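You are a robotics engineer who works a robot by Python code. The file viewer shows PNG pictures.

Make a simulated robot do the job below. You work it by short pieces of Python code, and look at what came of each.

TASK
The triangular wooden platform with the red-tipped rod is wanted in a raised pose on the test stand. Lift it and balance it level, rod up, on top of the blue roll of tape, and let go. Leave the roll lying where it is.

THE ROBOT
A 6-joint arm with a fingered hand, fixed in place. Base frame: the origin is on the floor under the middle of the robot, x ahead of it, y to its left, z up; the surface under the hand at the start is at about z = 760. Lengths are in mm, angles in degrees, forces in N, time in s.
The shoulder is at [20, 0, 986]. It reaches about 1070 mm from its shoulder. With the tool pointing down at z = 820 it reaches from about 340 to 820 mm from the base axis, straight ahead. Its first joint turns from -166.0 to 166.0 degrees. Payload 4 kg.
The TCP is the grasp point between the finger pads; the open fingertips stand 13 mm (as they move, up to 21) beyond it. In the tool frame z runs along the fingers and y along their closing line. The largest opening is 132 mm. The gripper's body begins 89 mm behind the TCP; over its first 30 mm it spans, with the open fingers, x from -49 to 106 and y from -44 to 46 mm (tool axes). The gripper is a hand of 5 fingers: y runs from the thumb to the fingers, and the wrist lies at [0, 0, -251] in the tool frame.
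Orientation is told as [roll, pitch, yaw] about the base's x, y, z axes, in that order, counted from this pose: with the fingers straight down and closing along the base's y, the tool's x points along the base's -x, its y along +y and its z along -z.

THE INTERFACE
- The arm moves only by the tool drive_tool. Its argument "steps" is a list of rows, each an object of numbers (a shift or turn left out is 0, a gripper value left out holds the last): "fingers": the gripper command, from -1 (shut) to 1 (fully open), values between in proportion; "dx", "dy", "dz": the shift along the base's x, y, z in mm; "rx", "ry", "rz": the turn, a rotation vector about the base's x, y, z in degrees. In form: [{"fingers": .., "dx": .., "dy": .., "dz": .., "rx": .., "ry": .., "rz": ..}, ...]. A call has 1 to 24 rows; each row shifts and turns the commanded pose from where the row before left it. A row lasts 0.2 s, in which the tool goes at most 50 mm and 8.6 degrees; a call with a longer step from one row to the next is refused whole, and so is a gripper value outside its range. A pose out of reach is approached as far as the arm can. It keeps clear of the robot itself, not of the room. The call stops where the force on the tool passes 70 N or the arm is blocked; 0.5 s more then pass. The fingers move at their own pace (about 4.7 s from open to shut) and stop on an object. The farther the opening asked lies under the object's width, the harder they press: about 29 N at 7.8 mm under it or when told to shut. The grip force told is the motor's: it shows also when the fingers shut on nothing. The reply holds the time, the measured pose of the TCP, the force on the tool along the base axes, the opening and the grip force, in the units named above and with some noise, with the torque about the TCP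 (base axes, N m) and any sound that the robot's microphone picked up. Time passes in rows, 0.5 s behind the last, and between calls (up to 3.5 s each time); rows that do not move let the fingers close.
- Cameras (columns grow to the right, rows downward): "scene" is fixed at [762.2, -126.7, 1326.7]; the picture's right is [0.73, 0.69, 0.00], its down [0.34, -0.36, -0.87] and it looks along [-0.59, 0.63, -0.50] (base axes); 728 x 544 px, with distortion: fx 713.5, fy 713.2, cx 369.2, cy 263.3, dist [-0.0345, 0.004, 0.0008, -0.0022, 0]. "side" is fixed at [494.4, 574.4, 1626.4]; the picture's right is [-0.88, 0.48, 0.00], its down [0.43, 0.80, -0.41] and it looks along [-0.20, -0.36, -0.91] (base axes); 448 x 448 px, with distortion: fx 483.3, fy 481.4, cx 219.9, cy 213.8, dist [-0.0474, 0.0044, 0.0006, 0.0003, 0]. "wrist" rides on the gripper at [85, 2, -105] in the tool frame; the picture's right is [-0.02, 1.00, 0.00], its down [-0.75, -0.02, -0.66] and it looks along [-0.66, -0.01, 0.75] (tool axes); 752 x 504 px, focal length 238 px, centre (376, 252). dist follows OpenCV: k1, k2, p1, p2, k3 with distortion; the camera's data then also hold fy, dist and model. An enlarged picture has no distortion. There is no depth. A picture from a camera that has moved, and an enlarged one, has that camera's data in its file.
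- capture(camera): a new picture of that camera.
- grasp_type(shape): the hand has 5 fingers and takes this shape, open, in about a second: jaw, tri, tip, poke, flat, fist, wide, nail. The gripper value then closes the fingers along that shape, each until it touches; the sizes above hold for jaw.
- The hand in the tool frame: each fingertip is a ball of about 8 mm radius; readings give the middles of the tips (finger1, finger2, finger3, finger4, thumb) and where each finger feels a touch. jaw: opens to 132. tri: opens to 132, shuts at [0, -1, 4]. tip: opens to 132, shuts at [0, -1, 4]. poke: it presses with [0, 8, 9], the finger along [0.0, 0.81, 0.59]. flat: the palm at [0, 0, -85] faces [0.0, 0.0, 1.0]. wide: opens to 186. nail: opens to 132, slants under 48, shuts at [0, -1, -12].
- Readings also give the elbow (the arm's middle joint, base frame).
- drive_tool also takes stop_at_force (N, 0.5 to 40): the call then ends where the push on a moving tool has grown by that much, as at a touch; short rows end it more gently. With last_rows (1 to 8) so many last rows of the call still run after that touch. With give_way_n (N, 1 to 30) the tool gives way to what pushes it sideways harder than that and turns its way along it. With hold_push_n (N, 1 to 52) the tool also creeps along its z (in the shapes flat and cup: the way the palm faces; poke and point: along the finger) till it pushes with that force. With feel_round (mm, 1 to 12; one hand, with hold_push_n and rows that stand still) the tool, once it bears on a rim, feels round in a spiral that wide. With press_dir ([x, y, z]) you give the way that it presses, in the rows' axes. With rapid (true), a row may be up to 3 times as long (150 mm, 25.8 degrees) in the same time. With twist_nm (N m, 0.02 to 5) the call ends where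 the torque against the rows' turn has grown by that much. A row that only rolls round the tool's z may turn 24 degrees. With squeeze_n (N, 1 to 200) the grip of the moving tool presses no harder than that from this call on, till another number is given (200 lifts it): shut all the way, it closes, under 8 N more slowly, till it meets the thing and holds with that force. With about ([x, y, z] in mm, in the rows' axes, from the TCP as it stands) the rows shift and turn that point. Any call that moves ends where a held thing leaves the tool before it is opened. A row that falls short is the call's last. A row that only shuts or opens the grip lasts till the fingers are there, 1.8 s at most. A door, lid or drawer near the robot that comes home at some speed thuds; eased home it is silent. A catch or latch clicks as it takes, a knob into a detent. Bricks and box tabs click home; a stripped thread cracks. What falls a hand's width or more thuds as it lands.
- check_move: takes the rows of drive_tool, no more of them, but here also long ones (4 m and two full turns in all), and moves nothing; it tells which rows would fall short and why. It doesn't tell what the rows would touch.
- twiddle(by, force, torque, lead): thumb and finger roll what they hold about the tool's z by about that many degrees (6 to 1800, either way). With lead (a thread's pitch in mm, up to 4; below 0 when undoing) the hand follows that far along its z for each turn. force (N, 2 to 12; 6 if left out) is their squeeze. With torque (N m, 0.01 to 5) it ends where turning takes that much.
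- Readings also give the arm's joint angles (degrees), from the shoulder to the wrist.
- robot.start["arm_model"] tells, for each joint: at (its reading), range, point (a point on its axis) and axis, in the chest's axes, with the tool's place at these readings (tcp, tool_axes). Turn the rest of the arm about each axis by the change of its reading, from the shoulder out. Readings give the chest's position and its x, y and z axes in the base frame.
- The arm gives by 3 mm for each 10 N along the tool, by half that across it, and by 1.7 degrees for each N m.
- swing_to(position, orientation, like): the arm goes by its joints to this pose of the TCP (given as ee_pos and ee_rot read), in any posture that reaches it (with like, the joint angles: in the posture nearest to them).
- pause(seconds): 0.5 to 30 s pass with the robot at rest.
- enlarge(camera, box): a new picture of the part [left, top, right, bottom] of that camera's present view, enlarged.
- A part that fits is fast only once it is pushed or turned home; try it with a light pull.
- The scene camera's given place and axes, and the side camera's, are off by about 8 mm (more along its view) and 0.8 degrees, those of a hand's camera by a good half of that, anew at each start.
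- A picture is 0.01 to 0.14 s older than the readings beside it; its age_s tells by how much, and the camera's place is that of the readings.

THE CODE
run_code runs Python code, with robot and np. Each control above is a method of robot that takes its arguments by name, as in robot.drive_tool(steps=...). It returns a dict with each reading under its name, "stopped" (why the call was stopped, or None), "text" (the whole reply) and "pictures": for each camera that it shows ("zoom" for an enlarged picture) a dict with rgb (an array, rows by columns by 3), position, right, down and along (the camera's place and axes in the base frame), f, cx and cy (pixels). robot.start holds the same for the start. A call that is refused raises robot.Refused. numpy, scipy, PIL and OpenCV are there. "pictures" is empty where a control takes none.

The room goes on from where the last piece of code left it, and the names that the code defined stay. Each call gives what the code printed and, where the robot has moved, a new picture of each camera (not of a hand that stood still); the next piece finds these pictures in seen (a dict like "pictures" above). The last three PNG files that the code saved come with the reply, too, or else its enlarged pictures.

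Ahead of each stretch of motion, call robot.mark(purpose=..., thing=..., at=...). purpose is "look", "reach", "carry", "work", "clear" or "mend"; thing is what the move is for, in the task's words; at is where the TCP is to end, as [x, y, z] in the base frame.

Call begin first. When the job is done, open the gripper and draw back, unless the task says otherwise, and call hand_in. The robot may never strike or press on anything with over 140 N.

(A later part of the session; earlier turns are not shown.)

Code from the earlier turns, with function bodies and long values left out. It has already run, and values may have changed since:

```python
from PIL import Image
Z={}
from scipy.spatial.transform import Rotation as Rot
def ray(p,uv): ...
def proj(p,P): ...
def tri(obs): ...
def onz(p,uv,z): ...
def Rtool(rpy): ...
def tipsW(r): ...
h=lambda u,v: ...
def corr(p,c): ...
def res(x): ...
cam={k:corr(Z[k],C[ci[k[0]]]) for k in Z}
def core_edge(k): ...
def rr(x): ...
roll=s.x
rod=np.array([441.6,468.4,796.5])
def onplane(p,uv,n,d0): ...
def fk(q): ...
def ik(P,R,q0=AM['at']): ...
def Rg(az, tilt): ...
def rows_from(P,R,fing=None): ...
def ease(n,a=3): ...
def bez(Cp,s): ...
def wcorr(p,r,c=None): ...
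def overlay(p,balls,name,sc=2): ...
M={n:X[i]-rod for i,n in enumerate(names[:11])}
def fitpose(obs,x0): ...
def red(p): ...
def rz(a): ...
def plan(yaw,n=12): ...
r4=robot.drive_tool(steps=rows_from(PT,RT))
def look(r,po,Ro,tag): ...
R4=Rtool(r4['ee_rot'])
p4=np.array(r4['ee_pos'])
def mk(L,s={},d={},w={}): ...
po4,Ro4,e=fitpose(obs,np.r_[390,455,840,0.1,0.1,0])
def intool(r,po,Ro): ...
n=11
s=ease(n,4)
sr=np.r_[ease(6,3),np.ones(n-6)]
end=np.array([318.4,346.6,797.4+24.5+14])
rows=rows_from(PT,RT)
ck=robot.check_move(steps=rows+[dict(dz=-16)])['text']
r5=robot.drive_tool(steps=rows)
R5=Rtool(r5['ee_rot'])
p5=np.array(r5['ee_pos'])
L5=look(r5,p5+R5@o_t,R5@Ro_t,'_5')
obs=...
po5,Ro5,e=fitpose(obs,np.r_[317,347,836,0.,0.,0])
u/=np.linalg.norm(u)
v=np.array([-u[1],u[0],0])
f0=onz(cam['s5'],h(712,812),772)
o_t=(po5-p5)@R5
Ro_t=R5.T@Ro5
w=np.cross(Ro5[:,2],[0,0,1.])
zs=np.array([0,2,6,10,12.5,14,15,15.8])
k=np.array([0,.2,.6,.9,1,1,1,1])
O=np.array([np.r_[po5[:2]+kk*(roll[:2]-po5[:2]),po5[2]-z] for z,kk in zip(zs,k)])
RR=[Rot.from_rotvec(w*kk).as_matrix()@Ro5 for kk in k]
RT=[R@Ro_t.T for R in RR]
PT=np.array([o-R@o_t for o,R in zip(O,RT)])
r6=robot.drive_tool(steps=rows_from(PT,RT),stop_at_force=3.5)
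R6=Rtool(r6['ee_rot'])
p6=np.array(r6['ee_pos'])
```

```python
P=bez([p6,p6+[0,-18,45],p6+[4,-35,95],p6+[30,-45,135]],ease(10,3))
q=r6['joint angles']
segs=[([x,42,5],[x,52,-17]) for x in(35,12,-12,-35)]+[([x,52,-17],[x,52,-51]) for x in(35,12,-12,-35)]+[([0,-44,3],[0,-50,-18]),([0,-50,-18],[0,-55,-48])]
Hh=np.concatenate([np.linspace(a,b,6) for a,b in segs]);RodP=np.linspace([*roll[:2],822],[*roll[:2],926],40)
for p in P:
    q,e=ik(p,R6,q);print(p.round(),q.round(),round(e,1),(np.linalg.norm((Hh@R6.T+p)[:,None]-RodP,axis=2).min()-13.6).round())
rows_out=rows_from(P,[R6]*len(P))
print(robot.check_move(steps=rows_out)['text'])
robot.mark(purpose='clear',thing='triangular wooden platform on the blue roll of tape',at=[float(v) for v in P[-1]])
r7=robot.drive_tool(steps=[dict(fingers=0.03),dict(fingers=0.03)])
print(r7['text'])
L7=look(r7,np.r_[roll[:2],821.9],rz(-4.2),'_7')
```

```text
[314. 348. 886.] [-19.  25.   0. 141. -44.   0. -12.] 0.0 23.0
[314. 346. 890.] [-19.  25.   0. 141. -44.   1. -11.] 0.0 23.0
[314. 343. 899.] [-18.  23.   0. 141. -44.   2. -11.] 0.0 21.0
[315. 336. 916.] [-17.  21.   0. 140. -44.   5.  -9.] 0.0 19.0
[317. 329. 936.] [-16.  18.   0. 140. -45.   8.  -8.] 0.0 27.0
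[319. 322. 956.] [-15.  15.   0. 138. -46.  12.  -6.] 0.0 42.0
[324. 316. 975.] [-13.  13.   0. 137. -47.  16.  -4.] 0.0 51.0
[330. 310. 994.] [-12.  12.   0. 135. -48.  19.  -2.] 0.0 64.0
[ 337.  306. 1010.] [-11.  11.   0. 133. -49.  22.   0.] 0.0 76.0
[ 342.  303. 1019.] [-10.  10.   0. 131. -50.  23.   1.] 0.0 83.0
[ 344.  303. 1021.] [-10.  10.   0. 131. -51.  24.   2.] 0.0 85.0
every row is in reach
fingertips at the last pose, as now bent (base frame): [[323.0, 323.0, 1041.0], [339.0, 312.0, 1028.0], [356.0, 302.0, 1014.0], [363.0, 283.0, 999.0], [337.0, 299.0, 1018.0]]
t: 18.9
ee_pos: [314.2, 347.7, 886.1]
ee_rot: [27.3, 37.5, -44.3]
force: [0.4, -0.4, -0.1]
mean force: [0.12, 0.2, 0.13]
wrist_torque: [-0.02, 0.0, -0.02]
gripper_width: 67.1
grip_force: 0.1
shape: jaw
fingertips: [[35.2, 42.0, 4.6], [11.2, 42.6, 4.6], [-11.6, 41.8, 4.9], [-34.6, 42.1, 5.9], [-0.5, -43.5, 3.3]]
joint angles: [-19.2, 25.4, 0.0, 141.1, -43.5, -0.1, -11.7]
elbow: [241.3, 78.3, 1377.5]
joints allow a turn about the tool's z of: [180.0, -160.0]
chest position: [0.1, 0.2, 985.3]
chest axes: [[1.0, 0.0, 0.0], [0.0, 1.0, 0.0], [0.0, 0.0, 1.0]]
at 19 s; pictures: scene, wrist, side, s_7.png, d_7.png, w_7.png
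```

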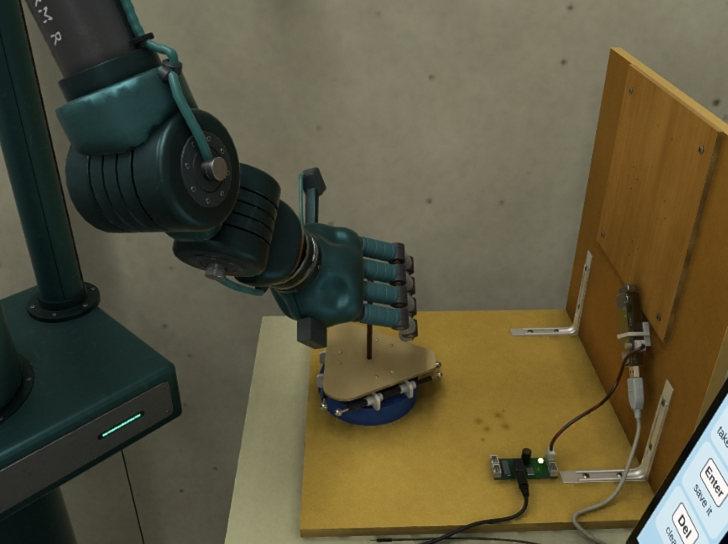

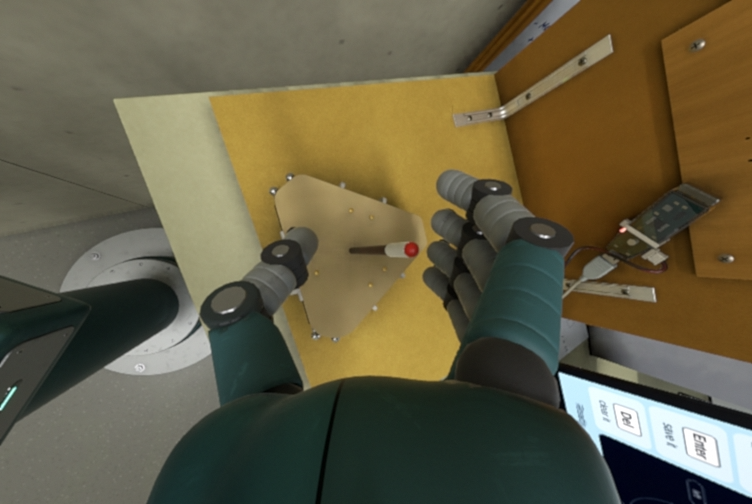

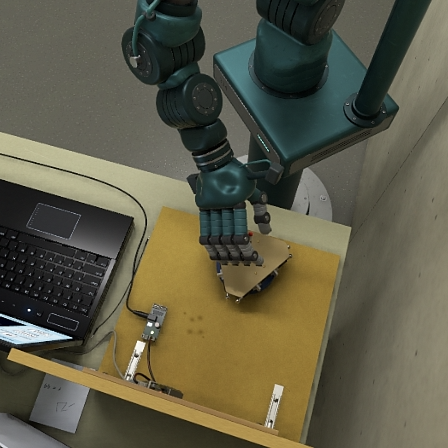

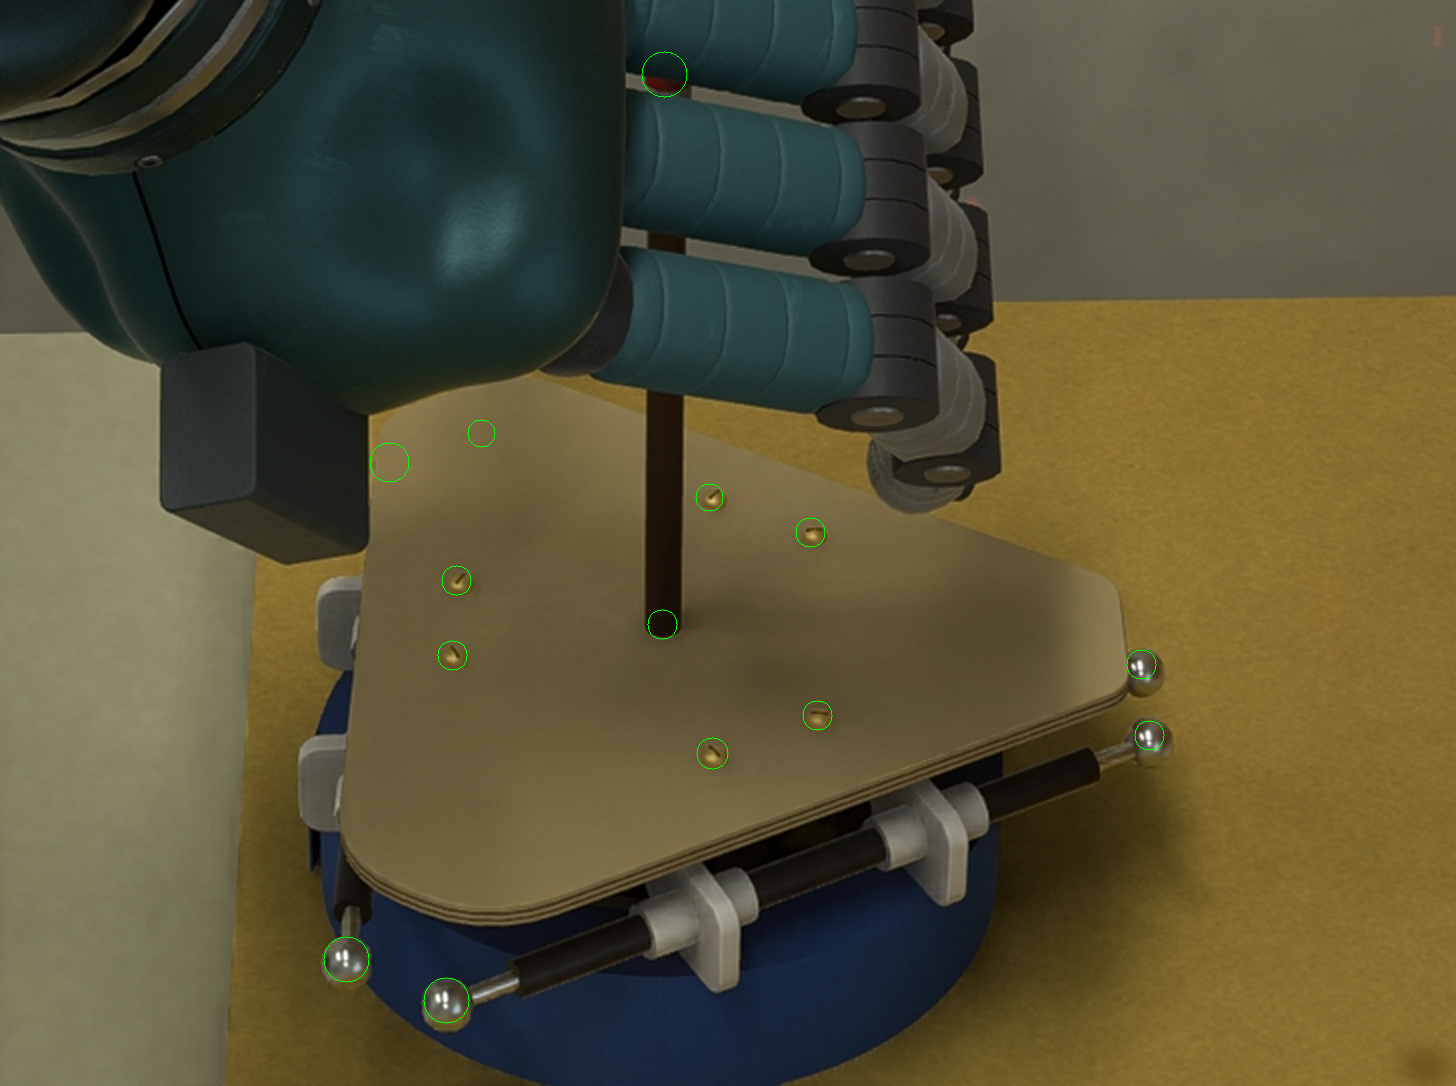

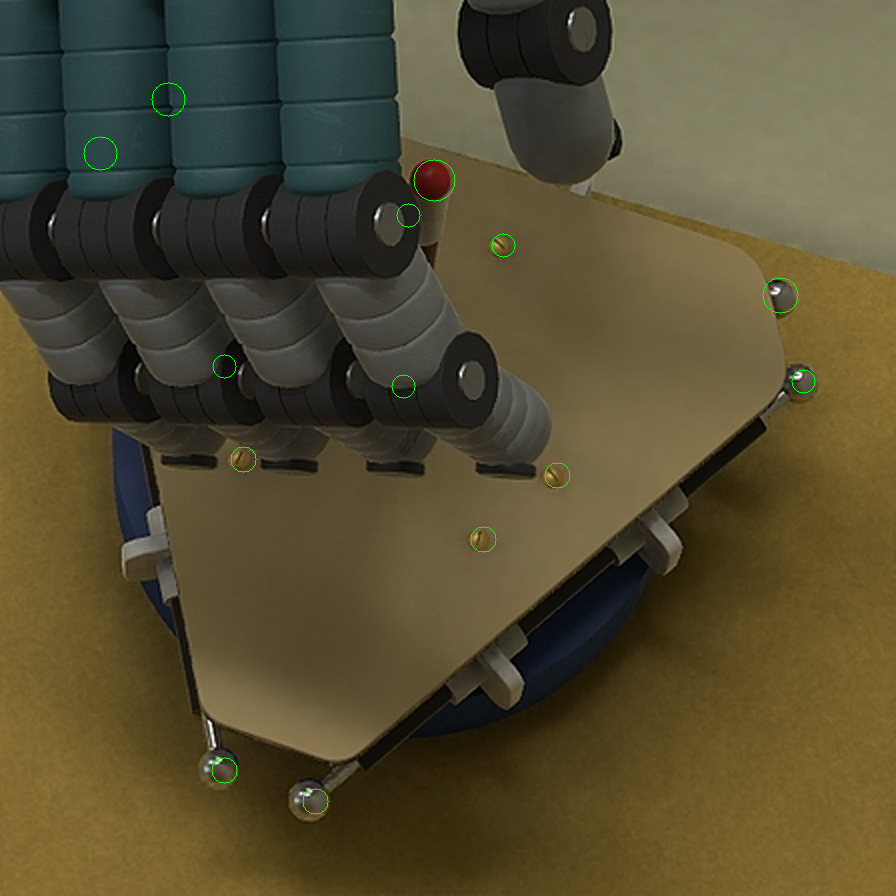

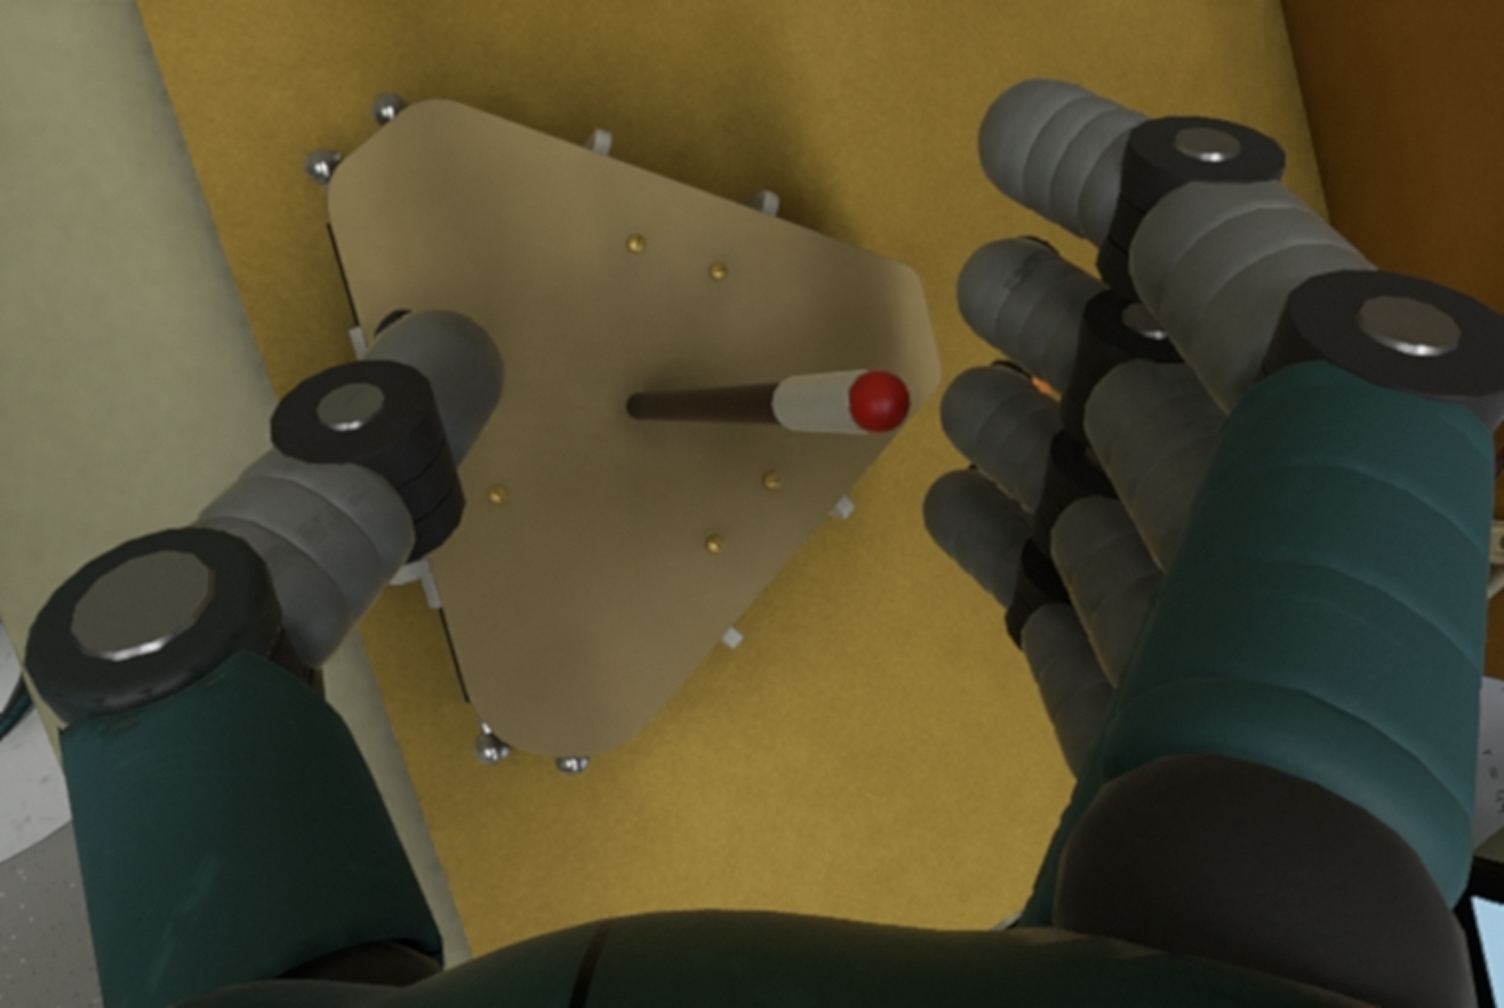

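```python
P=bez([p6,p6+[0,-18,50],p6+[4,-38,105],p6+[35,-52,150]],ease(11,3))
robot.mark(purpose='clear',thing='triangular wooden platform on the blue roll of tape',at=[float(v) for v in P[-1]])
r8=robot.drive_tool(steps=rows_from(P,[R6]*len(P),1.0))
print(r8['text'])
L8=look(r8,np.r_[roll[:2],821.9],rz(-4.2),'_8')
print('tip',tri([(L8['s'],red(L8['s'])[0]),(L8['d'],red(L8['d'])[0])]),'roll centre',roll[:2])
z=robot.enlarge(camera='scene',box=[300,325,440,440])['pictures']['zoom']
Image.fromarray(np.hstack([Z['s2']['rgb'],z['rgb']])).save('cmp.png')
```

```text
t: 21.5
ee_pos: [348.1, 294.4, 1036.1]
ee_rot: [27.3, 37.5, -44.3]
force: [0.2, -0.4, 0.9]
wrist_torque: [0.02, -0.03, -0.01]
gripper_width: 131.7
grip_force: 0.0
shape: jaw
fingertips: [[35.1, 73.2, 5.6], [12.3, 74.3, 6.2], [-12.6, 73.4, 6.5], [-35.2, 74.3, 5.2], [0.0, -75.9, 3.0]]
joint angles: [-8.3, 9.0, 0.0, 129.2, -52.2, 26.3, 2.9]
elbow: [130.5, 14.1, 1428.6]
joints allow a turn about the tool's z of: [170.0, -170.0]
chest position: [0.1, 0.2, 985.3]
chest axes: [[1.0, 0.0, 0.0], [0.0, 1.0, 0.0], [0.0, 0.0, 1.0]]
tip (array([318.35, 345.6 , 927.62]), [0.3, 0.3]) roll centre [317.43 346.57]
at 22 s; pictures: scene, wrist, side, d_8.png, w_8.png, cmp.png
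```

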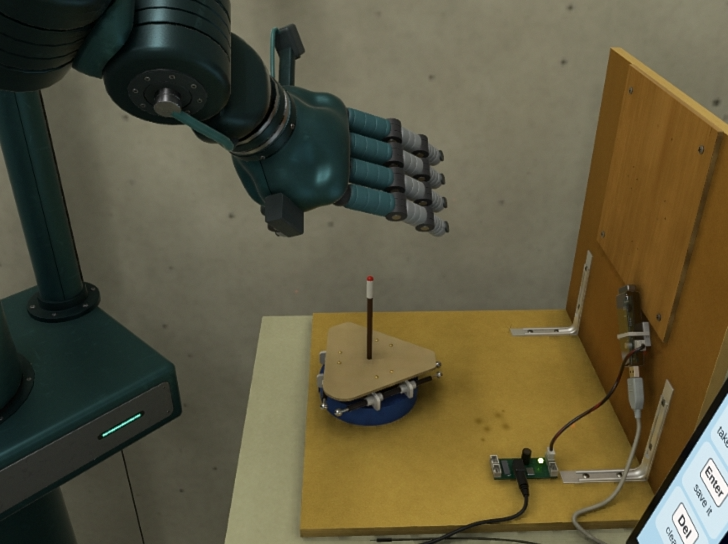

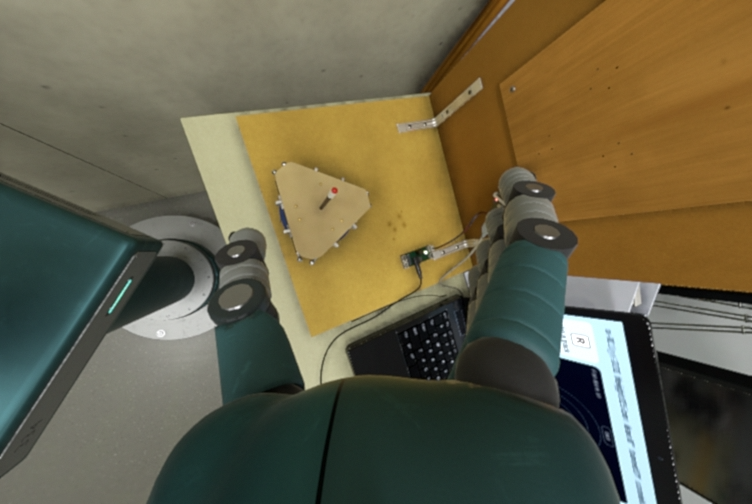

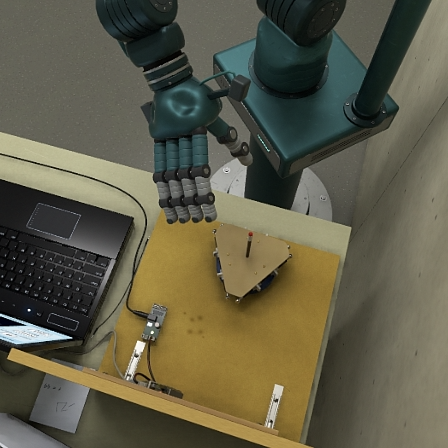

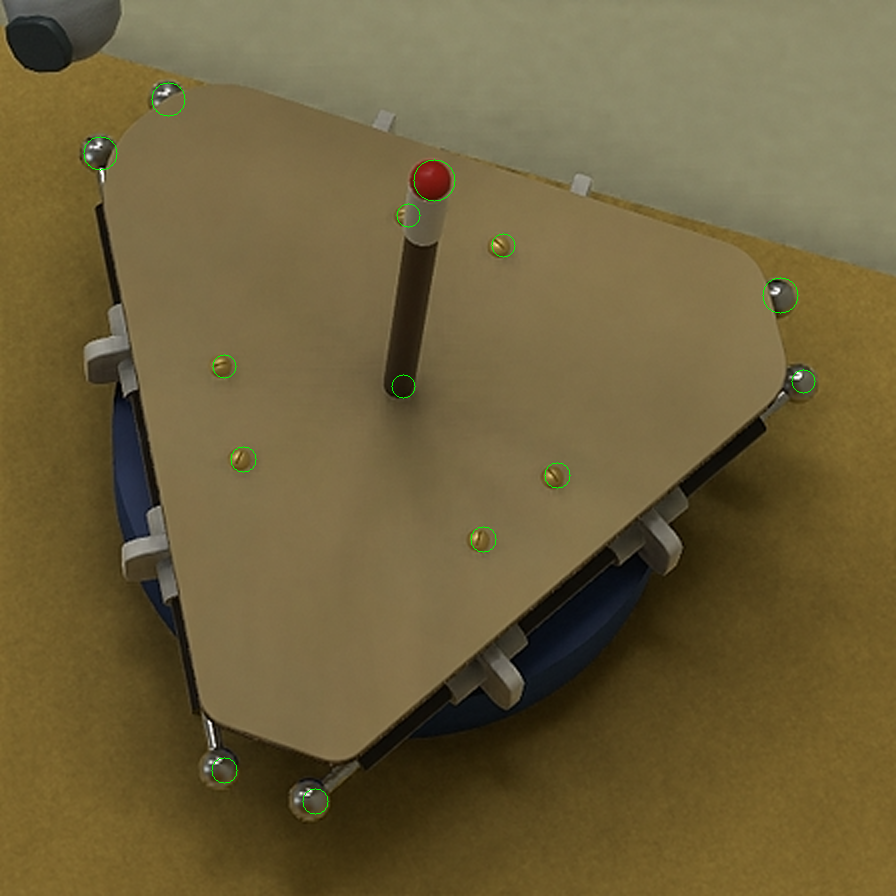

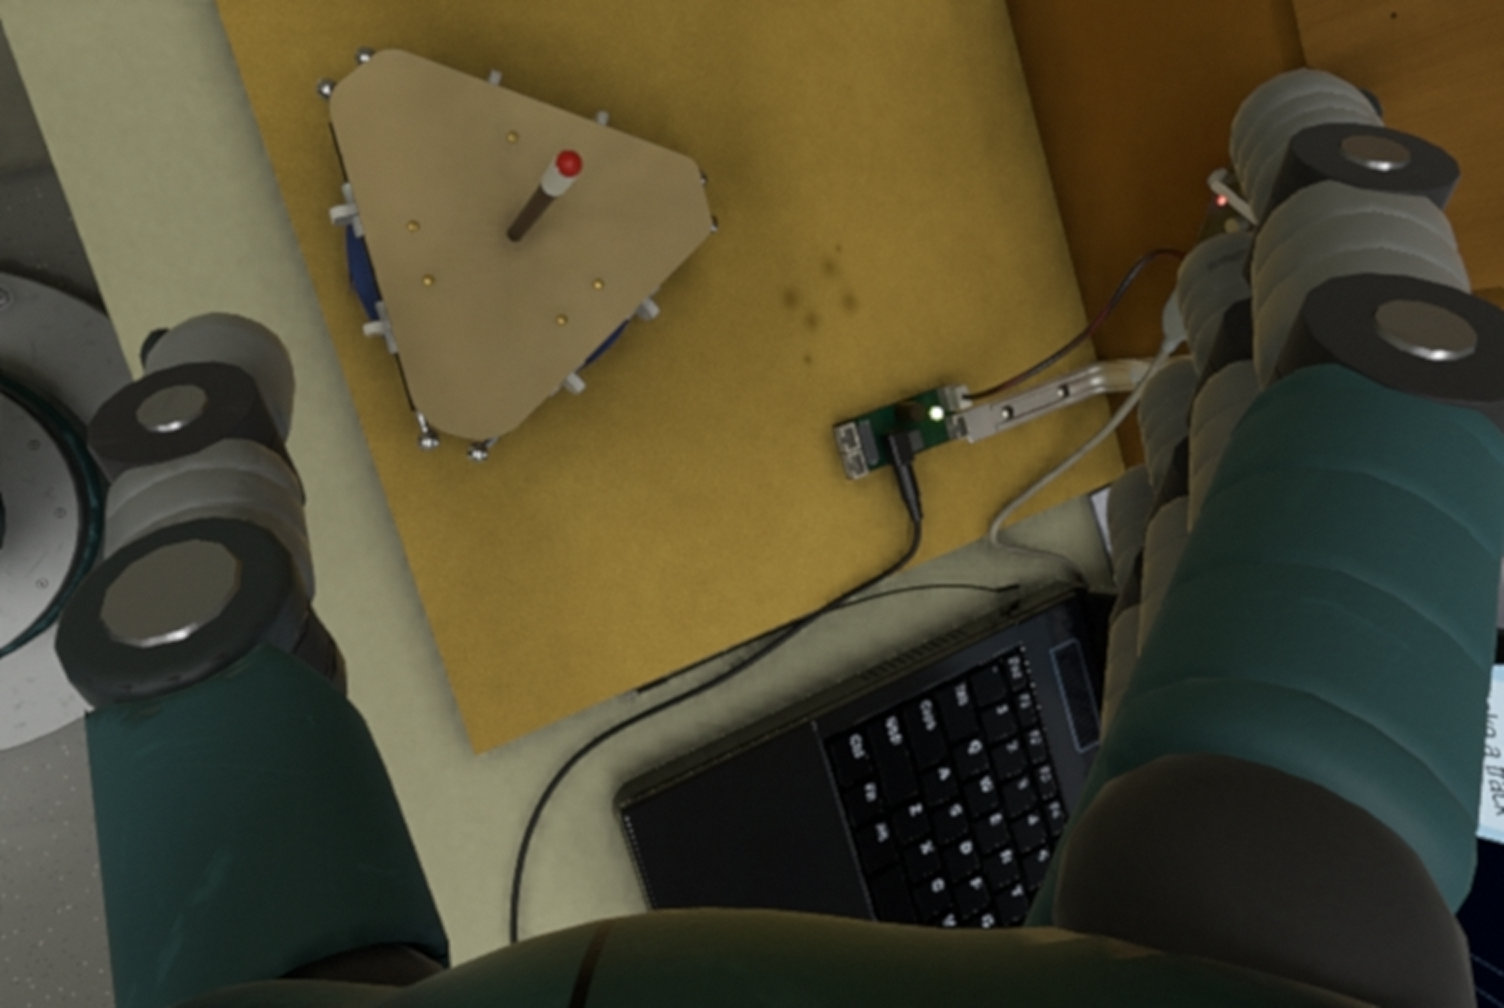

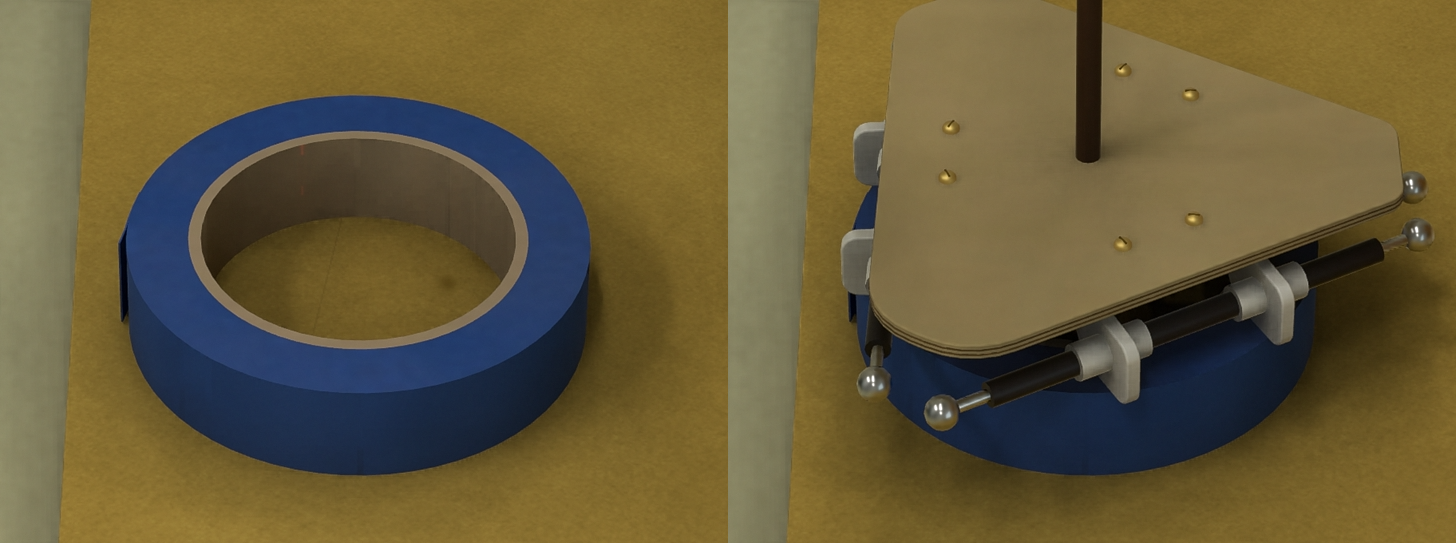

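Request:
hand_in()

```text
Handed in.
```

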